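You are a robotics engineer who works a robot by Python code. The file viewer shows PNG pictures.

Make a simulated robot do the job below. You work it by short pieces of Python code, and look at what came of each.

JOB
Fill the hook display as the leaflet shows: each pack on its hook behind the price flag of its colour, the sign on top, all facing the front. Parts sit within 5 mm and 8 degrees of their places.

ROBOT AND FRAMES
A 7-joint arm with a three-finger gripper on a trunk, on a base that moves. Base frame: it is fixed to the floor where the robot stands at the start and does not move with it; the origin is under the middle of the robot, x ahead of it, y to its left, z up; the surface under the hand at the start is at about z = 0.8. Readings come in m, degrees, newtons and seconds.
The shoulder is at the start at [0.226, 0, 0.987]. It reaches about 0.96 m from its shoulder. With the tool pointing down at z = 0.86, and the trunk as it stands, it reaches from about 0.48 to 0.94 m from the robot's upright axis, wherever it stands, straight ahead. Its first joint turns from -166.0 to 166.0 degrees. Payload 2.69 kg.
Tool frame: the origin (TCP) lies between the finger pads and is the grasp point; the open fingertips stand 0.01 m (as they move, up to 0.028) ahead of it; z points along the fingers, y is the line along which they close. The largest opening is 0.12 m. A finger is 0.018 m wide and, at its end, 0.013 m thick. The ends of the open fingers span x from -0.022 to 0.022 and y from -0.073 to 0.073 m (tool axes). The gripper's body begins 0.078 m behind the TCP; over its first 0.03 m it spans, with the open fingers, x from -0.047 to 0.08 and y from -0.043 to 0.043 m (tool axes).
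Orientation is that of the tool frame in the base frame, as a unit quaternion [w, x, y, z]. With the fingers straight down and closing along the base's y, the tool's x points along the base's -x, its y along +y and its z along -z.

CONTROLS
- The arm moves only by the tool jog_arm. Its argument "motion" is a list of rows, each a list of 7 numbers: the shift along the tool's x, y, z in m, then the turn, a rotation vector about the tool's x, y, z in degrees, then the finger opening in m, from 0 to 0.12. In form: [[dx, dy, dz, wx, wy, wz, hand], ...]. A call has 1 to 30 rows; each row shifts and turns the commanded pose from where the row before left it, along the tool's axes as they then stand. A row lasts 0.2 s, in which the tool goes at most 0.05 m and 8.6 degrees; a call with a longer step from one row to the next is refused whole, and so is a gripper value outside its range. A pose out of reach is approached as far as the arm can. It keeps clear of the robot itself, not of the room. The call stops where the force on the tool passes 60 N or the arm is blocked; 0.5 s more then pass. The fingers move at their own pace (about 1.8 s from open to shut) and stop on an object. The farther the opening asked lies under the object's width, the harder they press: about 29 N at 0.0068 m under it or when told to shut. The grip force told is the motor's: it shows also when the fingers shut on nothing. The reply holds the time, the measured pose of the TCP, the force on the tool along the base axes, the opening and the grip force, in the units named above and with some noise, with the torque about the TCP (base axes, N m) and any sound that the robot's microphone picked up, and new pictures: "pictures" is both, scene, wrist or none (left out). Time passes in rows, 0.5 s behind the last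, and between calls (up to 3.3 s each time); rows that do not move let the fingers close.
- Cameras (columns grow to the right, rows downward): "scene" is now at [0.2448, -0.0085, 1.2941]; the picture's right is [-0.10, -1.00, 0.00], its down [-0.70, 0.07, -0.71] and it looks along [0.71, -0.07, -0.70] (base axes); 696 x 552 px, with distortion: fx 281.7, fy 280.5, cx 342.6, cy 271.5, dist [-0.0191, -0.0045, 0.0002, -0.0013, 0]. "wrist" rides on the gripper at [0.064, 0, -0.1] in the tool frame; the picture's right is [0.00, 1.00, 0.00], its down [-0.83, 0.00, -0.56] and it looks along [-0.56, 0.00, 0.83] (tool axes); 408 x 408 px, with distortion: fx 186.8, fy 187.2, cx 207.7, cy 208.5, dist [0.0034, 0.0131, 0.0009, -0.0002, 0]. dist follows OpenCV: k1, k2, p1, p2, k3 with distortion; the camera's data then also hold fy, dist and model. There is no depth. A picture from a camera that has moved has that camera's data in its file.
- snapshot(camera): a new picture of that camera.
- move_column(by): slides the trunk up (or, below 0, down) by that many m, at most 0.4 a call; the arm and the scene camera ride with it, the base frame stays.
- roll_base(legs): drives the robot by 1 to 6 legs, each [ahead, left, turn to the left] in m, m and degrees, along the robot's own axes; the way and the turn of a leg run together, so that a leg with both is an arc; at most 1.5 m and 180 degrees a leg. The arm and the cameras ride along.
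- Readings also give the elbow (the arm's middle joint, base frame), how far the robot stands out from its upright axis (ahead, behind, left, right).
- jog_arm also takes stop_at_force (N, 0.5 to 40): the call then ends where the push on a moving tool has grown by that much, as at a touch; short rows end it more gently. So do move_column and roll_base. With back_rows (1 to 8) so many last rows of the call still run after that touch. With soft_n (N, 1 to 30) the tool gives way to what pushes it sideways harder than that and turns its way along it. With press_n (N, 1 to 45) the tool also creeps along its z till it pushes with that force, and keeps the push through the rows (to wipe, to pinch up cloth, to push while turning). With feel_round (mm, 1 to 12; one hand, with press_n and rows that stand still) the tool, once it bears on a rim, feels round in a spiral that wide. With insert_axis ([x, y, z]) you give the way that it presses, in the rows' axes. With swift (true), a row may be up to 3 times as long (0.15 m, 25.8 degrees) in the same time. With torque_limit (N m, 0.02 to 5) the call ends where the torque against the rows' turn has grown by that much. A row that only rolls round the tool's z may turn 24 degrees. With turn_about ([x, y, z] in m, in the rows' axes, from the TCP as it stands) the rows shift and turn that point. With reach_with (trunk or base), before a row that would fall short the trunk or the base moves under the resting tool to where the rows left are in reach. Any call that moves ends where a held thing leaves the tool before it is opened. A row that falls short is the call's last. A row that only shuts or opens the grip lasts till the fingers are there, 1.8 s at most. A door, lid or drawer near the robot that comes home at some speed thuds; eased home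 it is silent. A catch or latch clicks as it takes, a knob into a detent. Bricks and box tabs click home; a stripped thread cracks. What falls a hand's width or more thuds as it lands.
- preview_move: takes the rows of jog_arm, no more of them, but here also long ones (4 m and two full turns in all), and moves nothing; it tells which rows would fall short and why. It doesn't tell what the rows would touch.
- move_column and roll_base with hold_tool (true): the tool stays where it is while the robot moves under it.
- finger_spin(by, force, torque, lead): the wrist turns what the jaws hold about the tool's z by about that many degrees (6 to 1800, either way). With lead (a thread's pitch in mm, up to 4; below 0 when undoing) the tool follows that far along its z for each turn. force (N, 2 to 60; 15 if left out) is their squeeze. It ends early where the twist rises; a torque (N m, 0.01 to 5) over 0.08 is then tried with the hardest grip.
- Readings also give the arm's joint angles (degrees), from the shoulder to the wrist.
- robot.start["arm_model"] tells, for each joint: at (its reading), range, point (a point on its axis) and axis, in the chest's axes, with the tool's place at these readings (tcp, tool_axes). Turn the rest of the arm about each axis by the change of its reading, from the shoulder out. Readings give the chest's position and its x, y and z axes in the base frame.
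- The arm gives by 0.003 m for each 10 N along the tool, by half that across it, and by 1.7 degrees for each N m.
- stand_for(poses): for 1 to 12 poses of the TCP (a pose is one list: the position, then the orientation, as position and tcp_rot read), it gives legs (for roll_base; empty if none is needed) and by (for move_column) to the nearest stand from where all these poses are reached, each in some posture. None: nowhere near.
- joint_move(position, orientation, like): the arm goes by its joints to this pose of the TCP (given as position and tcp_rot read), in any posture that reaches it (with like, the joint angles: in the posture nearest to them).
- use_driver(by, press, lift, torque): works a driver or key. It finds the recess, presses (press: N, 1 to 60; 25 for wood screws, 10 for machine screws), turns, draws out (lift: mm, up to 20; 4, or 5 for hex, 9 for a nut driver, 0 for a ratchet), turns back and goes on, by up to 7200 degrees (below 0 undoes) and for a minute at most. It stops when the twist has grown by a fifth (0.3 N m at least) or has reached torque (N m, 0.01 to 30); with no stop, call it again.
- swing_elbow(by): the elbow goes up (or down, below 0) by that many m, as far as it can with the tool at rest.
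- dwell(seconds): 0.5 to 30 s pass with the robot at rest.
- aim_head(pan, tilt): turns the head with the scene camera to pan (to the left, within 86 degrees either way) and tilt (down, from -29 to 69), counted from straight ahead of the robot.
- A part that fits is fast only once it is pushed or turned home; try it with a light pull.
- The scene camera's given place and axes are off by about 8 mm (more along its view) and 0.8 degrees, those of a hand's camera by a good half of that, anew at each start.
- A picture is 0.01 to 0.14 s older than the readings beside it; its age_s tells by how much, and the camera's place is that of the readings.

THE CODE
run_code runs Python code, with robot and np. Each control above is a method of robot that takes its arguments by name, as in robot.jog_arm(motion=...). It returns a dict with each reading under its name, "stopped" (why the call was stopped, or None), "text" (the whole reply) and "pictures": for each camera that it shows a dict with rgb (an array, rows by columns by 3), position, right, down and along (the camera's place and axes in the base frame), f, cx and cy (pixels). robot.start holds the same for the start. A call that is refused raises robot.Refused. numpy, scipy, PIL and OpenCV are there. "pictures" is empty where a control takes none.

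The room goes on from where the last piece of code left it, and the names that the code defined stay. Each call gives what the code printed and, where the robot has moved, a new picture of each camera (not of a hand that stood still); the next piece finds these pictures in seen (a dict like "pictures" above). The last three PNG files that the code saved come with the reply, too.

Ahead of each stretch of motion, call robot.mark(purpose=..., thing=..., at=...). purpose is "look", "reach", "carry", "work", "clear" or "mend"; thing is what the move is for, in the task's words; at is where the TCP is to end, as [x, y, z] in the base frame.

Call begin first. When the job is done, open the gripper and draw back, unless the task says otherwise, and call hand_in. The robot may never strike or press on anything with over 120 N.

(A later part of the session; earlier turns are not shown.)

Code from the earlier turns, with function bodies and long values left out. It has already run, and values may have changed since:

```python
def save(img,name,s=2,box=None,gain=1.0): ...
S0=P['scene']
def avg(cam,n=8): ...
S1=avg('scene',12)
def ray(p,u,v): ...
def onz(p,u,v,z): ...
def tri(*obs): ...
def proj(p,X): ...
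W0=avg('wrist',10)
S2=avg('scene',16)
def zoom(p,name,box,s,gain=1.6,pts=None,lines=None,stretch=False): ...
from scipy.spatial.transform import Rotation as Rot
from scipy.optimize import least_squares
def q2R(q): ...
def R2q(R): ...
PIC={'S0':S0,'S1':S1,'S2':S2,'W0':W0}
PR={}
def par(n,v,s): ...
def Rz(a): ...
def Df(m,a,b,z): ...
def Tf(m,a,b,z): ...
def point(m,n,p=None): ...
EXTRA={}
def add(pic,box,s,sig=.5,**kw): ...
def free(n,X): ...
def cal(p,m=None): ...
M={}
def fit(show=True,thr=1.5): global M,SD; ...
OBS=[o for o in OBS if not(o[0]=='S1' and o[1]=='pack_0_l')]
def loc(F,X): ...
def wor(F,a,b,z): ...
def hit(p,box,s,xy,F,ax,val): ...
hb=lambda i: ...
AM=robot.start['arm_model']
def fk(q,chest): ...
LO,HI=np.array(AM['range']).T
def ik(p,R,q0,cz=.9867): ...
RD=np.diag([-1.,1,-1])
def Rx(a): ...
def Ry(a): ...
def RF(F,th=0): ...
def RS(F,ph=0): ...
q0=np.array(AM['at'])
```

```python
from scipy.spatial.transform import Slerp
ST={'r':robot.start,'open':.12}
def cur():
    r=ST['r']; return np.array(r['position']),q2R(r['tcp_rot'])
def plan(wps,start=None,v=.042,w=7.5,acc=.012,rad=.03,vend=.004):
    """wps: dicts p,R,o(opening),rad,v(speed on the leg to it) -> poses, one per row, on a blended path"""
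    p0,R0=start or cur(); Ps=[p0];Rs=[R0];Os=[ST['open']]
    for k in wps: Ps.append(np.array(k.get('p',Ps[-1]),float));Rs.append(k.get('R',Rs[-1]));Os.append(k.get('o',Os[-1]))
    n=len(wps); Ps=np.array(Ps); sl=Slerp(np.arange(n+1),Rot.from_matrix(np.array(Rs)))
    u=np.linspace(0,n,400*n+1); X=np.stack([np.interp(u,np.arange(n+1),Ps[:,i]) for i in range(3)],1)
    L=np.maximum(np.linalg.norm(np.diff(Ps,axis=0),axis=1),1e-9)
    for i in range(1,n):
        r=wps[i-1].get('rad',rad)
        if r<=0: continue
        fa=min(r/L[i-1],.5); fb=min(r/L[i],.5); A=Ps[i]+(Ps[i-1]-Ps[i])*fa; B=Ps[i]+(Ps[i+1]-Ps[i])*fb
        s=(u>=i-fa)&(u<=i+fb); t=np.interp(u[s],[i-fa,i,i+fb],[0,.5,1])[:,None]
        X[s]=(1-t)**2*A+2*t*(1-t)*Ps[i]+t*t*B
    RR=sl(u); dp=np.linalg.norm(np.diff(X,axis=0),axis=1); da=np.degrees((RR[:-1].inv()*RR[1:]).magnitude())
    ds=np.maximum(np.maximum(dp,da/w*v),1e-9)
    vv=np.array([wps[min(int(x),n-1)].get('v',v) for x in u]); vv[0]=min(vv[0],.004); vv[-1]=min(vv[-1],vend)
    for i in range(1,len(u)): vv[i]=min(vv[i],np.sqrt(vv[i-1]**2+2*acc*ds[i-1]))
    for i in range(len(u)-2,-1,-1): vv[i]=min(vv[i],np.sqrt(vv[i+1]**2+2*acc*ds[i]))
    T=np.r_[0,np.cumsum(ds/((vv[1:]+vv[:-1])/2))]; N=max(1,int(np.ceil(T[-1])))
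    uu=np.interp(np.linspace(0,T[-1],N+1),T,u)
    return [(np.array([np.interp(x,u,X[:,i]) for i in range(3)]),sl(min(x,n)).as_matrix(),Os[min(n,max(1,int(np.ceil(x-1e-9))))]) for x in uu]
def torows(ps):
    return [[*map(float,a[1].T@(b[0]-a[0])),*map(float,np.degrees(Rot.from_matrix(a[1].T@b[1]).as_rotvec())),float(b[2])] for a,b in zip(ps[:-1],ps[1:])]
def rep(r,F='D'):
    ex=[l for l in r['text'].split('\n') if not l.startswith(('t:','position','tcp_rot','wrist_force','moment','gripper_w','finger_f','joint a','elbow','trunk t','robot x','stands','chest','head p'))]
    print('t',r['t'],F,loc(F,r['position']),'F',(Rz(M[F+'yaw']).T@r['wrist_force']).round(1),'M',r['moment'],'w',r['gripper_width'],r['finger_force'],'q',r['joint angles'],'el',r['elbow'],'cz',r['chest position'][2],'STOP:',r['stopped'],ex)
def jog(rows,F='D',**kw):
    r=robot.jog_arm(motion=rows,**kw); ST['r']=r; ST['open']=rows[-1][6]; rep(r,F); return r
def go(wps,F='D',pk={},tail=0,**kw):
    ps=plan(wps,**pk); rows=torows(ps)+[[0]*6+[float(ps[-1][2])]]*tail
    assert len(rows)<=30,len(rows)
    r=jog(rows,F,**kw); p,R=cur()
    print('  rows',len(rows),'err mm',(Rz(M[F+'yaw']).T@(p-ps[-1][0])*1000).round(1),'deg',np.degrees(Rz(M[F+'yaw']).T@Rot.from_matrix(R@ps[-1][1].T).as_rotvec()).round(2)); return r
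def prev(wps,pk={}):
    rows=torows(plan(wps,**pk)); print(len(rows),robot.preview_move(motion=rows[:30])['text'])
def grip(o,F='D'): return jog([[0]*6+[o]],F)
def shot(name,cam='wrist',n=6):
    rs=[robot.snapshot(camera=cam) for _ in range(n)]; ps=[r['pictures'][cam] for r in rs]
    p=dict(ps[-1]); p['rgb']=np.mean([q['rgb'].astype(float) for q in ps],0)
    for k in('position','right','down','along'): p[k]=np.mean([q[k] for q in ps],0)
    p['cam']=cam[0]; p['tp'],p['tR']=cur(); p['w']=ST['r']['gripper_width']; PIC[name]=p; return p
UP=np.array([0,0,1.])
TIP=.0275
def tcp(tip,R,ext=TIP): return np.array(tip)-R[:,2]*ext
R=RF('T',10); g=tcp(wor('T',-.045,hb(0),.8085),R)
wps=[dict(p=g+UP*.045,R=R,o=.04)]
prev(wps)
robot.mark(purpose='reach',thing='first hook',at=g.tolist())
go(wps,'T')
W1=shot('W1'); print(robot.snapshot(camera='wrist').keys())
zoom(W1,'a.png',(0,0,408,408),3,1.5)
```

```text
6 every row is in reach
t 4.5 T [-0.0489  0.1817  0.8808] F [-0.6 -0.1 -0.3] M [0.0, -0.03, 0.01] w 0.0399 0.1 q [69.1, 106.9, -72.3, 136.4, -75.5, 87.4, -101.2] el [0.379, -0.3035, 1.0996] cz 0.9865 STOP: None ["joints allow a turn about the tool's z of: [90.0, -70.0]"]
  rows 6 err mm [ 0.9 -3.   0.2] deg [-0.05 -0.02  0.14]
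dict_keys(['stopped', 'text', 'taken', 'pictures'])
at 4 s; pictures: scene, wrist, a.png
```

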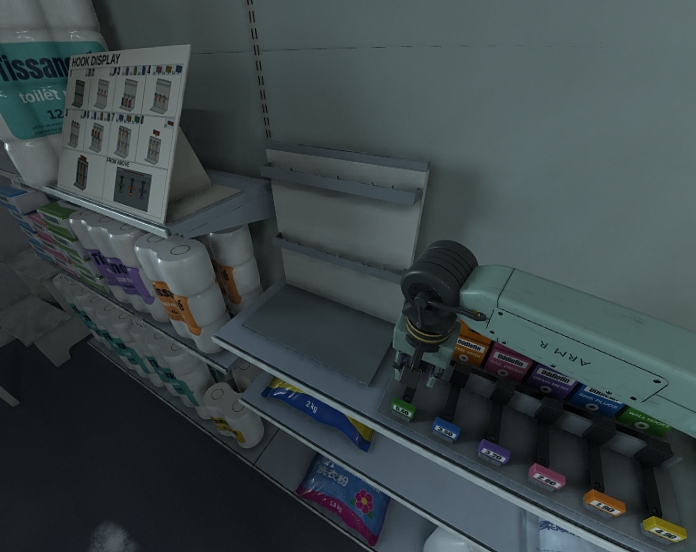

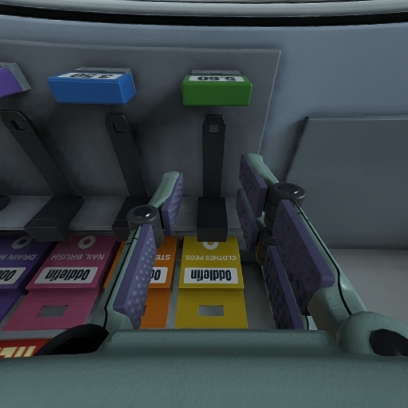

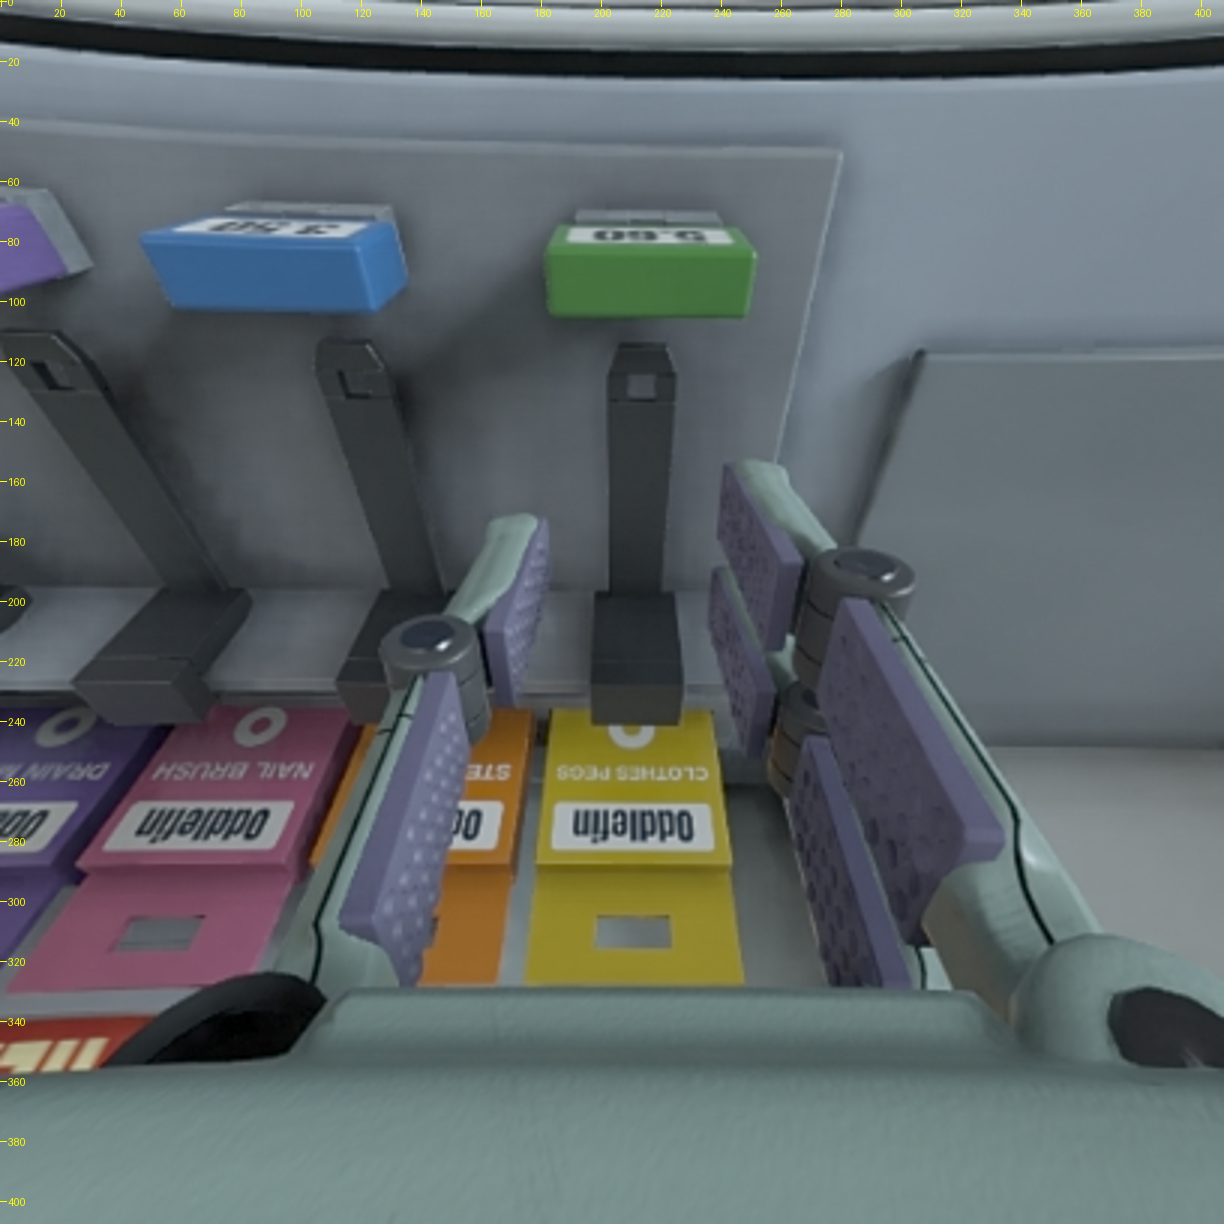

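```python
print(ST['r']['text'])
CR=lambda p:np.stack([p['right'],p['down'],p['along']],1)
c_in=W0['tR'].T@(W0['position']-W0['tp']); R_in=W0['tR'].T@CR(W0)
print(c_in,R_in)
def toolof(p):
    R=Rot.from_matrix(CR(p)@R_in.T).as_matrix(); return p['position']-R@c_in,R
print(loc('T',toolof(W1)[0]),loc('T',toolof(seen['wrist'])[0]),loc('T',g+UP*.045))
ps=plan(wps,start=(W0['tp'],W0['tR'])); rows=np.array(torows(ps)); print(rows)
for f in (0,.5,1):
    p,Rr=W0['tp'].copy(),W0['tR'].copy()
    for r in rows:
        p=p+Rr@Rot.from_rotvec(np.radians(r[3:6])*f).as_matrix()@r[:3]; Rr=Rr@Rot.from_rotvec(np.radians(r[3:6])).as_matrix()
    print(f,loc('T',p))
W1=shot('W1'); print(loc('T',toolof(W1)[0]))
zoom(W1,'a.png',(160,40,320,200),8,1.5,stretch=True)
zoom(W1,'b.png',(150,180,310,340),8,1.5,stretch=True)
zoom(W1,'c.png',(0,55,160,325),5,1.5,stretch=True)
```

```text
t: 4.5
position: [0.5742, 0.0143, 0.8808]
tcp_rot: [0.087, 0.075, 0.993, -0.007]
wrist_force: [-0.6, 0.0, -0.3]
moment: [0.0, -0.03, 0.01]
gripper_width: 0.0399
finger_force: 0.1
joint angles: [69.1, 106.9, -72.3, 136.4, -75.5, 87.4, -101.2]
elbow: [0.379, -0.3035, 1.0996]
joints allow a turn about the tool's z of: [90.0, -70.0]
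trunk travel left (down, up): [-0.564, 0.049]
robot x, y, heading: [-0.0015, 0.0011, 0.0]
stands out: [0.607, 0.306, 0.306, 0.374]
chest position: [0.1259, 0.0008, 0.9865]
chest axes: [[1.0, 0.0, 0.0], [0.0, 1.0, 0.0], [0.0, 0.0, 1.0]]
head pan, tilt: [20.1, 36.0]
[ 0.0646 -0.0008 -0.1002] [[ 0.0035 -0.8314 -0.5556]
 [ 1.      0.0038  0.0007]
 [ 0.0015 -0.5556  0.8314]]
[-0.0493  0.1827  0.8799] [-0.0493  0.1827  0.8799] [-0.0498  0.1846  0.8806]
[[ 0.      0.0032  0.009   0.0584 -0.7606  0.6675  0.04  ]
 [ 0.0004  0.007   0.0197  0.1277 -1.6634  1.4597  0.04  ]
 [ 0.0018  0.0109  0.0304  0.197  -2.5662  2.252   0.04  ]
 [ 0.0036  0.0109  0.0302  0.197  -2.5662  2.252   0.04  ]
 [ 0.0035  0.007   0.0194  0.1277 -1.6634  1.4597  0.04  ]
 [ 0.0019  0.0032  0.0088  0.0584 -0.7606  0.6675  0.04  ]]
0 [-0.0498  0.1846  0.8806]
0.5 [-0.0471  0.1849  0.8805]
1 [-0.0444  0.1851  0.8806]
[-0.0493  0.1827  0.8799]
at 4 s; pictures: a.png, b.png, c.png
```

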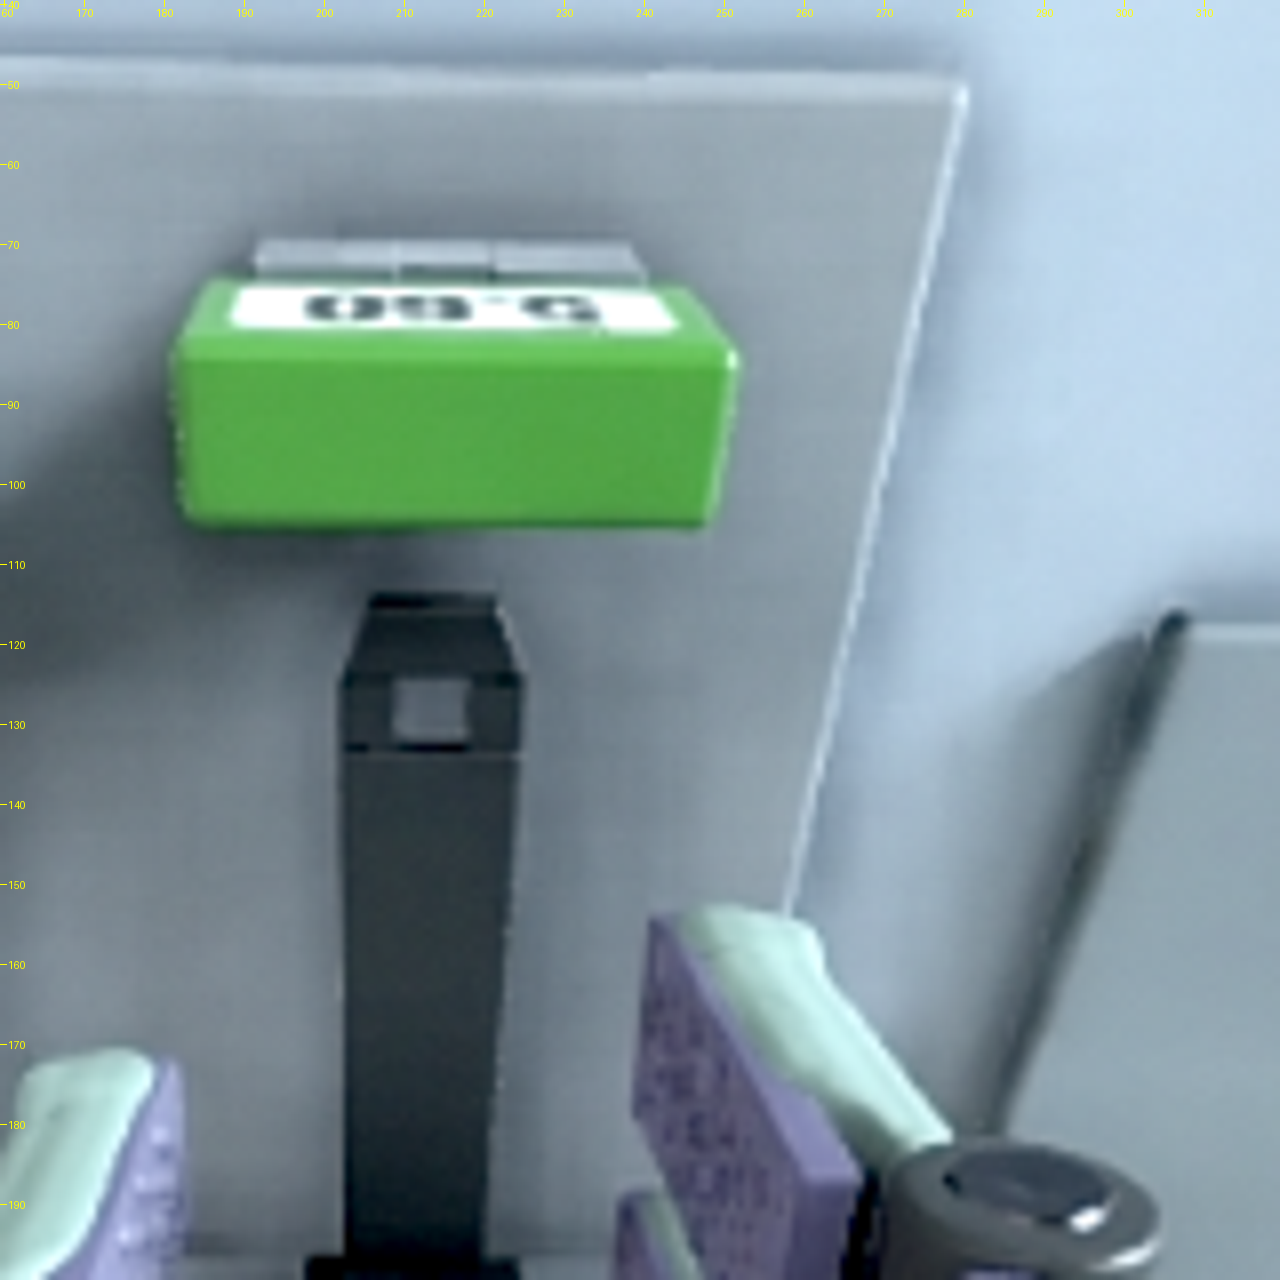

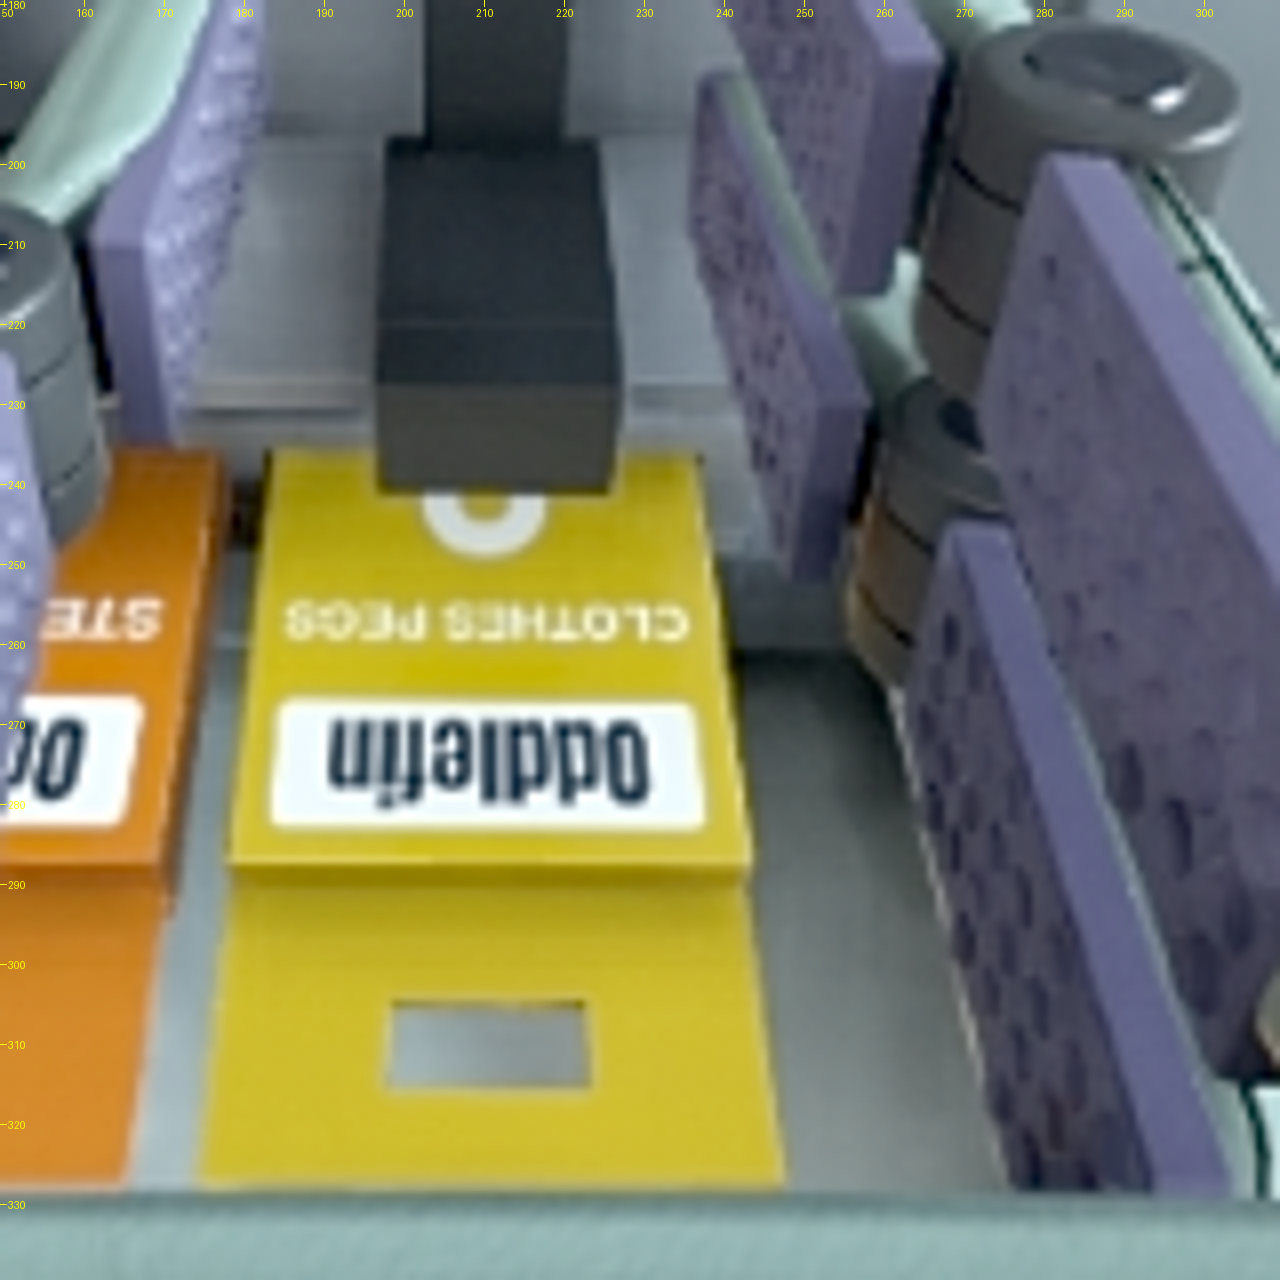

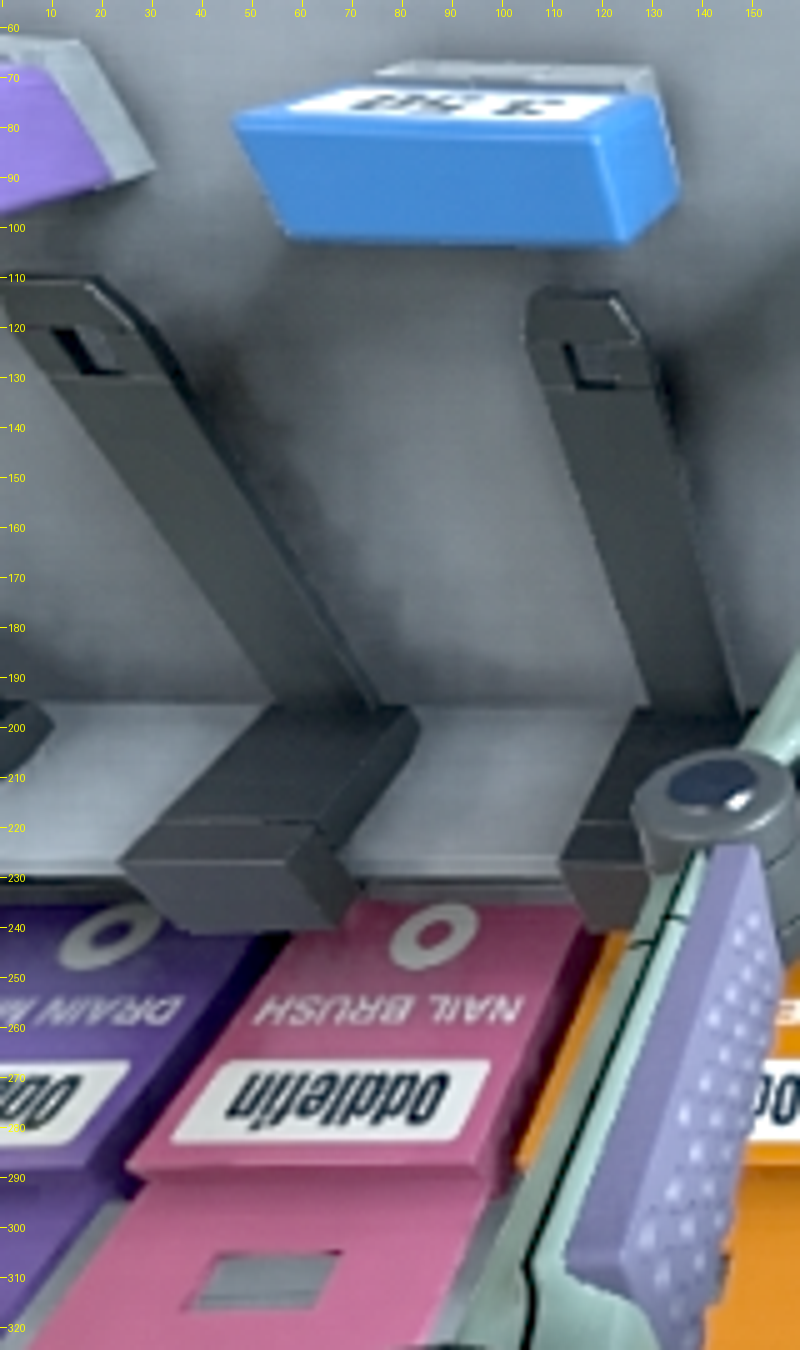

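```python
def cur():
    return toolof(robot.snapshot(camera='wrist')['pictures']['wrist'])
W1['tp'],W1['tR']=toolof(W1)
par('ft40',.027,.002); par('fyo',0,.0005)
def _f(m,t,p):
    c={'A':.013,'B':-.013,'S':0}[t[1]]; y=p['w']/2+m['fyo']
    return p['tp']+p['tR']@np.array([c+(1 if t[2][1]=='p' else -1)*m['fw'],-y if t[1]=='S' else y,m['ft40']+(0 if t[2][0]=='t' else m['fbase']-m['ftip'])])
EXTRA['fn']=_f
add('W1',(160,40),8,free_tray=(964,92),flag_0_fl=(739,360),flag_0_fr=(170,355),flag_0_bl=(714,528),flag_0_br=(185,527),hole_0=(432,716),base_r=(1191,638))
add('W1',(160,40),8,sig=1.,fn_A_tp=(650,918),fn_A_tm=(632,1112),fn_B_tp=(618,1196),fn_S_tp=(180,1062),fn_A_bp=(800,1186))
add('W1',(150,180),8,head_0_dl=(601,141),head_0_dr=(386,139),head_0_fl=(623,386),head_0_fr=(374,385),head_0_bl=(613,494),head_0_br=(379,492),slot_0=(488,1046))
add('W1',(150,180),8,sig=1.,fn_S_bp=(142,247),fn_S_bm=(172,450),fn_B_bp=(822,402),fn_B_bm=(790,578))
add('W1',(0,55),5,flag_1_fr=(231,123),flag_1_fl=(597,137),flag_1_br=(288,240),flag_1_bl=(623,246),hole_1=(591,366),hole_2=(86,352),head_2_fr=(119,860),head_2_fl=(287,861),head_2_br=(190,933),head_2_bl=(335,931),head_2_dr=(272,706),head_2_dl=(408,705),head_1_fr=(558,860),ring_2=(433,936),ring_3=(110,936),slot_2=(264,1281))
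fit()
W1c=cal(W1)
for xy in [(370,608),(497,608),(340,682),(525,682),(393,680),(470,680),(393,752),(470,752),(346,1255),(484,1255)]: print('bar',hit(W1,(160,40),8,xy,'T',2,M['Bz'])-[0,hb(0),0])
for xy in [(390,1000),(586,1000),(384,1090),(592,1090)]: print('slot',hit(W1,(150,180),8,xy,'T',0,M['Pa'])-[0,2.5*M['pitch'],0])
for xy in [(228,863),(752,863)]: print('body',hit(W1,(150,180),8,xy,'T',0,M['Pa']-M['Pd'])-[0,2.5*M['pitch'],0])
print('bridge',hit(W1,(150,180),8,(500,324),'T',0,0))
for xy in [(165,377),(188,377)]: print('barside',hit(W1,(0,55),5,xy,'T',1,hb(2)+.008))
for xy in [(679,192),(652,95)]: print('flagside',hit(W1,(0,55),5,xy,'T',1,1.5*M['pitch']+M['Fw']))
```

```text
rms 0.5038916466336473
   S2 flag_5_br [-0.1 -1.9]
   W0 fin_B_tm [ 0.2 -1.8]
   W0 fin_A_bp [-1.9 -0. ]
   W0 fin_A_bm [0.3 1.7]
   W0 fin_B_bp [-1.5  1.7]
   W0 fin_B_bm [-0.5  2.3]
   W0 fin_S_bp [ 1.4 -0.8]
   W0 fin_S_bm [1.8 1.8]
   W0 head_0_fr [1.9 0.4]
   W1 fn_A_tp [ 1.6 -0.3]
   W1 fn_A_tm [ 1.2 -1.2]
   W1 fn_B_tp [ 1.6 -0.2]
   W1 fn_S_tp [-1.6 -0.4]
   W1 fn_S_bp [ 1.6 -0.3]
   W1 fn_B_bp [-1.3  1.1]
   W1 fn_B_bm [-1.3  1.4]
   W1 head_2_bl [ 1.6 -0.5]
st0=-0.0000±0.0005; sr0=-0.0089±0.0010; wt0=-0.0019±0.0002; wr0=0.0009±0.0015; st1=-0.0084±0.0008; sr1=-0.0026±0.0010; wt1=0.0023±0.0007; wr1=0.0067±0.0014; st2=0.0052±0.0006; sr2=0.0013±0.0006; wt2=0.0049±0.0008; wr2=-0.0023±0.0010; Dx=0.7627±0.0011; Dy=0.2369±0.0006; Dyaw=-0.1489±0.0020; Dw=0.1691±0.0005; Dz0=0.8069±0.0015; Dfront=-0.1783±0.0007; Rw=0.1645±0.0004; Ra=-0.0306±0.0005; Rz0=0.9739±0.0011; Rz1=1.1440±0.0010; Rh=0.0214±0.0004; Cz=1.1710±0.0010; Tx=0.5951±0.0004; Ty=-0.1724±0.0004; Tyaw=-0.1519±0.0012; pitch=0.0740±0.0001; Hw=0.0138±0.0001; Hd=0.0188±0.0003; Hz=0.8589±0.0010; Hzb=0.8172±0.0010; Bz=0.8185±0.0011; Ha=-0.0698±0.0002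; Fa=-0.0976±0.0002; Fw=0.0196±0.0001; Fd=0.0054±0.0001; Fz=0.8409±0.0011; Pa=0.0685±0.0005; Pw=0.0331±0.0002; Pz=0.9179±0.0010; Psz=0.9028±0.0009; Prz=0.8309±0.0010; Pd=0.0090±0.0004; Sa=0.1276±0.0066; Sb=-0.0000±0.0020; Sw=0.0996±0.0012; Sz=0.9601±0.0043; Szb=0.9109±0.0054; ftip=0.0077±0.0010; fbase=-0.0399±0.0010; fw=0.0084±0.0002; hb0=-0.0002±0.0003; pb0=-0.0001±0.0003; pa0=0.0002±0.0004; fb0=0.0001±0.0003; hb1=-0.0000±0.0003; pb1=0.0000±0.0003; pa1=0.0002±0.0004; fb1=-0.0001±0.0002; hb2=0.0004±0.0003; pb2=-0.0000±0.0003; pa2=-0.0000±0.0004; fb2=-0.0001±0.0003; hb3=0.0001±0.0003; pb3=0.0004±0.0003; pa3=-0.0001±0.0004; fb3=-0.0002±0.0003; hb4=0.0002±0.0005; pb4=0.0005±0.0004; pa4=-0.0002±0.0004; fb4=-0.0002±0.0003; hb5=0.0001±0.0004; pb5=0.0003±0.0004; pa5=-0.0001±0.0005; fb5=-0.0004±0.0004; free_trayx=0.5160±0.0005; free_trayy=0.0692±0.0004; free_trayz=0.8052±0.0017; ft40=0.0259±0.0011; fyo=0.0011±0.0003
bar [-0.0793 -0.0058  0.8185]
bar [-0.0795  0.0059  0.8185]
bar [-0.0727 -0.0087  0.8185]
bar [-0.0729  0.0089  0.8185]
bar [-0.073  -0.0036  0.8185]
bar [-0.073   0.0037  0.8185]
bar [-0.0661 -0.0035  0.8185]
bar [-0.0662  0.004   0.8185]
bar [-0.0016 -0.0086  0.8185]
bar [-0.0018  0.0091  0.8185]
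slot [ 0.0685 -0.0122  0.8982]
slot [0.0685 0.0117 0.8981]
slot [ 0.0685 -0.0126  0.908 ]
slot [0.0685 0.0118 0.908 ]
body [ 0.0595 -0.0325  0.8855]
body [0.0595 0.0325 0.8852]
bridge [0.     0.1851 0.8497]
barside [-0.0662  0.0454  0.8174]
barside [-0.0647  0.0454  0.8136]
flagside [-0.0929  0.1305  0.8176]
flagside [-0.1038  0.1305  0.8194]
at 4 s; pictures: none, as the robot has not moved
```

```python
TIP=.0263
cmd=(g+UP*.045,R)
R=RF('T',10); g=tcp(wor('T',-.045,hb(0),.8118),R)
go([dict(p=g,R=R,o=.034)],'T',pk=dict(start=cmd,v=.02))
print(loc('T',cur()[0]),loc('T',g))
e=loc('T',cur()[0])-loc('T',g)
if np.abs(e).max()<.0015:
    grip(.010,'T'); print(loc('T',cur()[0]))
def shot(name,cam='wrist',n=6):
    ps=[robot.snapshot(camera=cam)['pictures'][cam] for _ in range(n)]
    p=dict(ps[-1]); p['rgb']=np.mean([q['rgb'].astype(float) for q in ps],0)
    p['cam']=cam[0]; p['tp'],p['tR']=toolof(p) if cam=='wrist' else cur(); p['w']=ST['r']['gripper_width']; PIC[name]=p; return p
W2=shot('W2'); zoom(W2,'a.png',(0,0,408,408),3,1.5)
```

```text
t 5.6 T [-0.0503  0.1842  0.8399] F [-0.2  0.7 -0.3] M [0.0, 0.01, 0.02] w 0.034 0.2 q [68.1, 104.9, -78.8, 138.9, -81.7, 84.3, -98.8] el [0.3858, -0.3102, 1.0863] cz 0.9865 STOP: None ["joints allow a turn about the tool's z of: [180.0, -70.0]"]
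  rows 4 err mm [-0.   1.1  0.8] deg [ 0.18 -0.01  0.08]
[-0.0498  0.1858  0.8397] [-0.0498  0.1847  0.8389]
t 6.6 T [-0.0503  0.1842  0.8399] F [ 0.4  0.5 -0.9] M [-0.01, -0.02, -0.02] w 0.018 21.3 q [68.1, 104.9, -78.7, 138.9, -81.7, 84.3, -98.8] el [0.3858, -0.3102, 1.0863] cz 0.9865 STOP: None ['mean force: [0.12, -0.05, -0.36]', "joints allow a turn about the tool's z of: [180.0, -70.0]"]
[-0.0498  0.1858  0.8397]
at 7 s; pictures: scene, wrist, a.png
```

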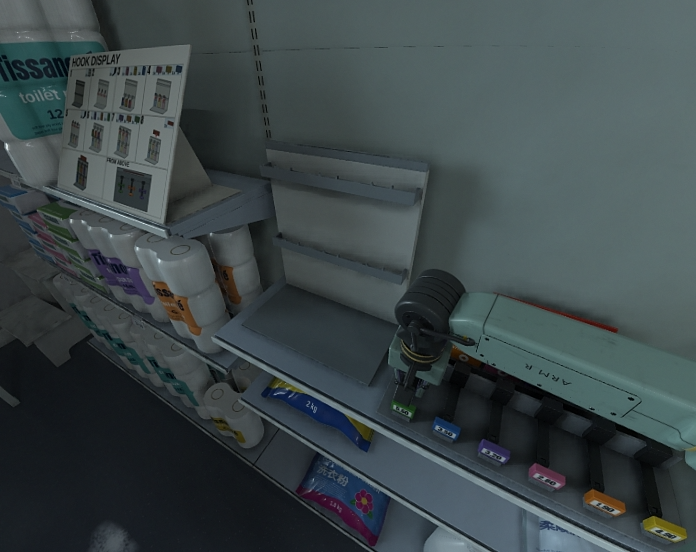

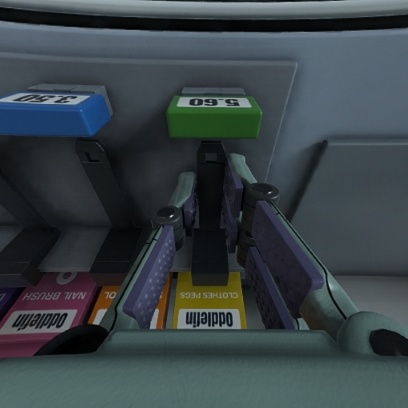

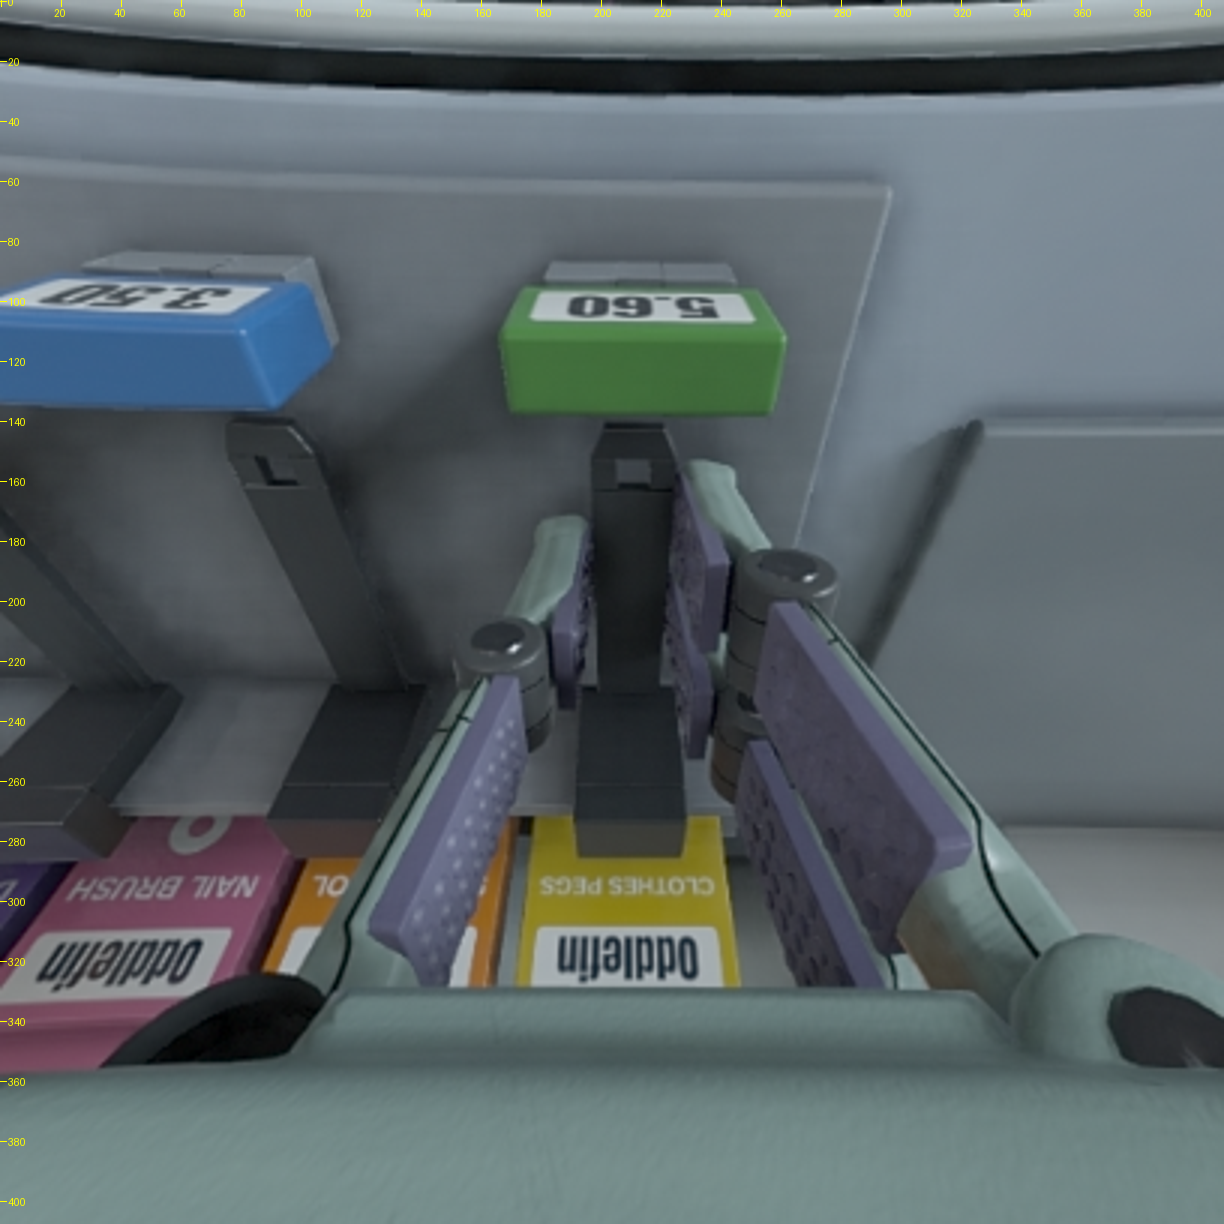

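```python
c_in=np.array([.064,0,-.1]); aa=np.radians(33.75)
R_in=np.array([[0,1,0],[-np.cos(aa),0,-np.sin(aa)],[-np.sin(aa),0,np.cos(aa)]]).T
for k in('W0','W1','W2'): PIC[k]['tp'],PIC[k]['tR']=toolof(PIC[k])
def own(n,st=.0005,sr=.001):
    PIC[n]['own']=n
    for i in range(3): par(f'{n}t{i}',0,st); par(f'{n}r{i}',0,sr)
add('W2',(0,0),3,sig=.7,free_tray=(891,189),base_r=(985,435),flag_0_fl=(787,337),flag_0_fr=(499,332),flag_0_bl=(773,415),flag_0_br=(510,413),flag_1_fl=(245,330),flag_1_bl=(277,409),hole_1=(275,471),head_2_fl=(62,822),head_2_bl=(107,858),head_2_dl=(165,685),head_2_dr=(70,685),head_1_dr=(331,687),head_1_fr=(267,820))
for k in('W0','W1','W2'): own(k,.001,.001)
fit(thr=2.2)
print([(k,np.array([M[f'{k}t{i}'] for i in range(3)])) for k in('W0','W1','W2')])
for xy in [(300,388),(300,408)]: print('rail',hit(W1,(150,180),8,xy,'T',2,M['Hz']-.009))
print('railfoot',hit(W1,(150,180),8,(320,135),'T',2,M['free_trayz']),hit(W2,(0,0),3,(250,681),'T',2,M['free_trayz']))
for xy in [(200,805),(200,815)]: print('rail',hit(W2,(0,0),3,xy,'T',2,M['Hz']-.009))
for xy in [(574,818),(686,818),(577,857),(684,857)]: print('head',hit(W2,(0,0),3,xy,'T',2,M['Hz']))
print('hole',hit(W2,(0,0),3,(633,474),'T',2,M['Bz']),loc('T',W2['tp']))
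```

```text
rms 0.4863485328639585
   W0 fin_S_bm [1.2 2.2]
st0=0.0000±0.0005; sr0=-0.0094±0.0010; wt0=-0.0027±0.0006; wr0=0.0021±0.0022; st1=-0.0070±0.0009; sr1=-0.0012±0.0010; wt1=0.0002±0.0009; wr1=0.0053±0.0018; st2=0.0060±0.0006; sr2=0.0026±0.0007; wt2=0.0060±0.0011; wr2=-0.0024±0.0012; Dx=0.7620±0.0011; Dy=0.2356±0.0006; Dyaw=-0.1504±0.0020; Dw=0.1688±0.0005; Dz0=0.8057±0.0014; Dfront=-0.1781±0.0007; Rw=0.1643±0.0004; Ra=-0.0306±0.0005; Rz0=0.9726±0.0012; Rz1=1.1424±0.0010; Rh=0.0213±0.0004; Cz=1.1693±0.0010; Tx=0.5948±0.0006; Ty=-0.1734±0.0004; Tyaw=-0.1531±0.0012; pitch=0.0741±0.0001; Hw=0.0138±0.0001; Hd=0.0188±0.0003; Hz=0.8560±0.0012; Hzb=0.8143±0.0012; Bz=0.8158±0.0013; Ha=-0.0700±0.0002; Fa=-0.0980±0.0003; Fw=0.0197±0.0001; Fd=0.0054±0.0001; Fz=0.8388±0.0012; Pa=0.0687±0.0005; Pw=0.0332±0.0002; Pz=0.9154±0.0011; Psz=0.9001±0.0011; Prz=0.8282±0.0012; Pd=0.0091±0.0004; Sa=0.1266±0.0065; Sb=0.0004±0.0020; Sw=0.0996±0.0012; Sz=0.9587±0.0042; Szb=0.9095±0.0053; ftip=0.0089±0.0009; fbase=-0.0384±0.0010; fw=0.0084±0.0002; hb0=-0.0002±0.0003; pb0=-0.0001±0.0003; pa0=0.0002±0.0004; fb0=-0.0000±0.0003; hb1=0.0000±0.0003; pb1=-0.0000±0.0003; pa1=0.0003±0.0004; fb1=0.0001±0.0003; hb2=0.0002±0.0003; pb2=-0.0001±0.0003; pa2=0.0000±0.0004; fb2=0.0000±0.0003; hb3=-0.0002±0.0003; pb3=0.0003±0.0003; pa3=-0.0001±0.0004; fb3=-0.0002±0.0003; hb4=0.0002±0.0005; pb4=0.0003±0.0004; pa4=-0.0003±0.0004; fb4=-0.0001±0.0003; hb5=-0.0001±0.0004; pb5=0.0002±0.0004; pa5=-0.0002±0.0005; fb5=-0.0002±0.0004; free_trayx=0.5153±0.0006; free_trayy=0.0685±0.0004; free_trayz=0.8034±0.0017; ft40=0.0285±0.0012; fyo=0.0011±0.0003
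[('W0', array([0.0009, 0.0004, 0.0006])), ('W1', array([ 0.0006,  0.0002, -0.0002])), ('W2', array([-0.0012, -0.0008, -0.0009]))]
rail [0.011  0.1619 0.847 ]
rail [0.0147 0.1616 0.847 ]
railfoot [0.0085 0.1613 0.8034] [0.0103 0.0643 0.8034]
rail [0.0087 0.0732 0.847 ]
rail [0.014  0.0706 0.847 ]
head [-0.0012  0.1715  0.856 ]
head [-0.0014  0.1984  0.856 ]
head [0.0199 0.1712 0.856 ]
head [0.0198 0.1997 0.856 ]
hole [-0.0702  0.1847  0.8158] [-0.0505  0.1861  0.8398]
at 7 s; pictures: none, as the robot has not moved
```

```python
ST['cmd']=(g,R)
def go(wps,F='D',pk={},tail=0,dry=False,**kw):
    pk=dict(pk); pk.setdefault('start',ST['cmd'])
    ps=plan(wps,**pk); rows=torows(ps)+[[0]*6+[float(ps[-1][2])]]*tail
    assert len(rows)<=30,len(rows)
    t=robot.preview_move(motion=rows)['text']
    if dry or ('every row is in reach' not in t and 'reach_with' not in kw):
        print(len(rows),t)
        if not dry: raise RuntimeError('reach')
        return
    r=jog(rows,F,**kw); p,R=cur()
    ST['cmd']=ps[-1][:2] if r['stopped'] is None else (np.array(r['position']),ps[-1][1])
    Q=Rz(M[F+'yaw']).T
    print('  rows',len(rows),'cam err mm',(Q@(p-ps[-1][0])*1000).round(1),'deg',np.degrees(Q@Rot.from_matrix(R@ps[-1][1].T).as_rotvec()).round(2),'read err',(Q@(r['position']-ps[-1][0])*1000).round(1)); return r
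RH=RF('D',10); seat=wor('D',-.090,.105,.9654)
robot.mark(purpose='carry',thing='first hook',at=seat.tolist())
go([dict(p=g+UP*.075,o=0.,v=.02,rad=.035),dict(p=wor('D',-.15,-.08,1.01),R=RH,rad=.08),dict(p=wor('D',-.098,.105,1.005))])
W3=shot('W3'); S3=shot('S3','scene')
zoom(W3,'a.png',(0,0,408,408),3,1.5); zoom(S3,'b.png',(220,100,440,300),6,1.6)
```

```text
t 10.0 D [-0.0988  0.1039  1.0042] F [-0.1  0.2  0. ] M [-0.04, 0.01, -0.03] w 0.018 21.3 q [2.8, 115.8, -82.3, 78.9, -75.8, 101.4, -92.9] el [0.5499, 0.0175, 1.1479] cz 0.9873 STOP: None ["joints allow a turn about the tool's z of: [260.0, -80.0]"]
  rows 15 cam err mm [-2.4 -1.8 -1. ] deg [-0.12 -0.05  0.23] read err [-0.8 -1.1 -0.8]
at 10 s; pictures: scene, wrist, a.png, b.png
```

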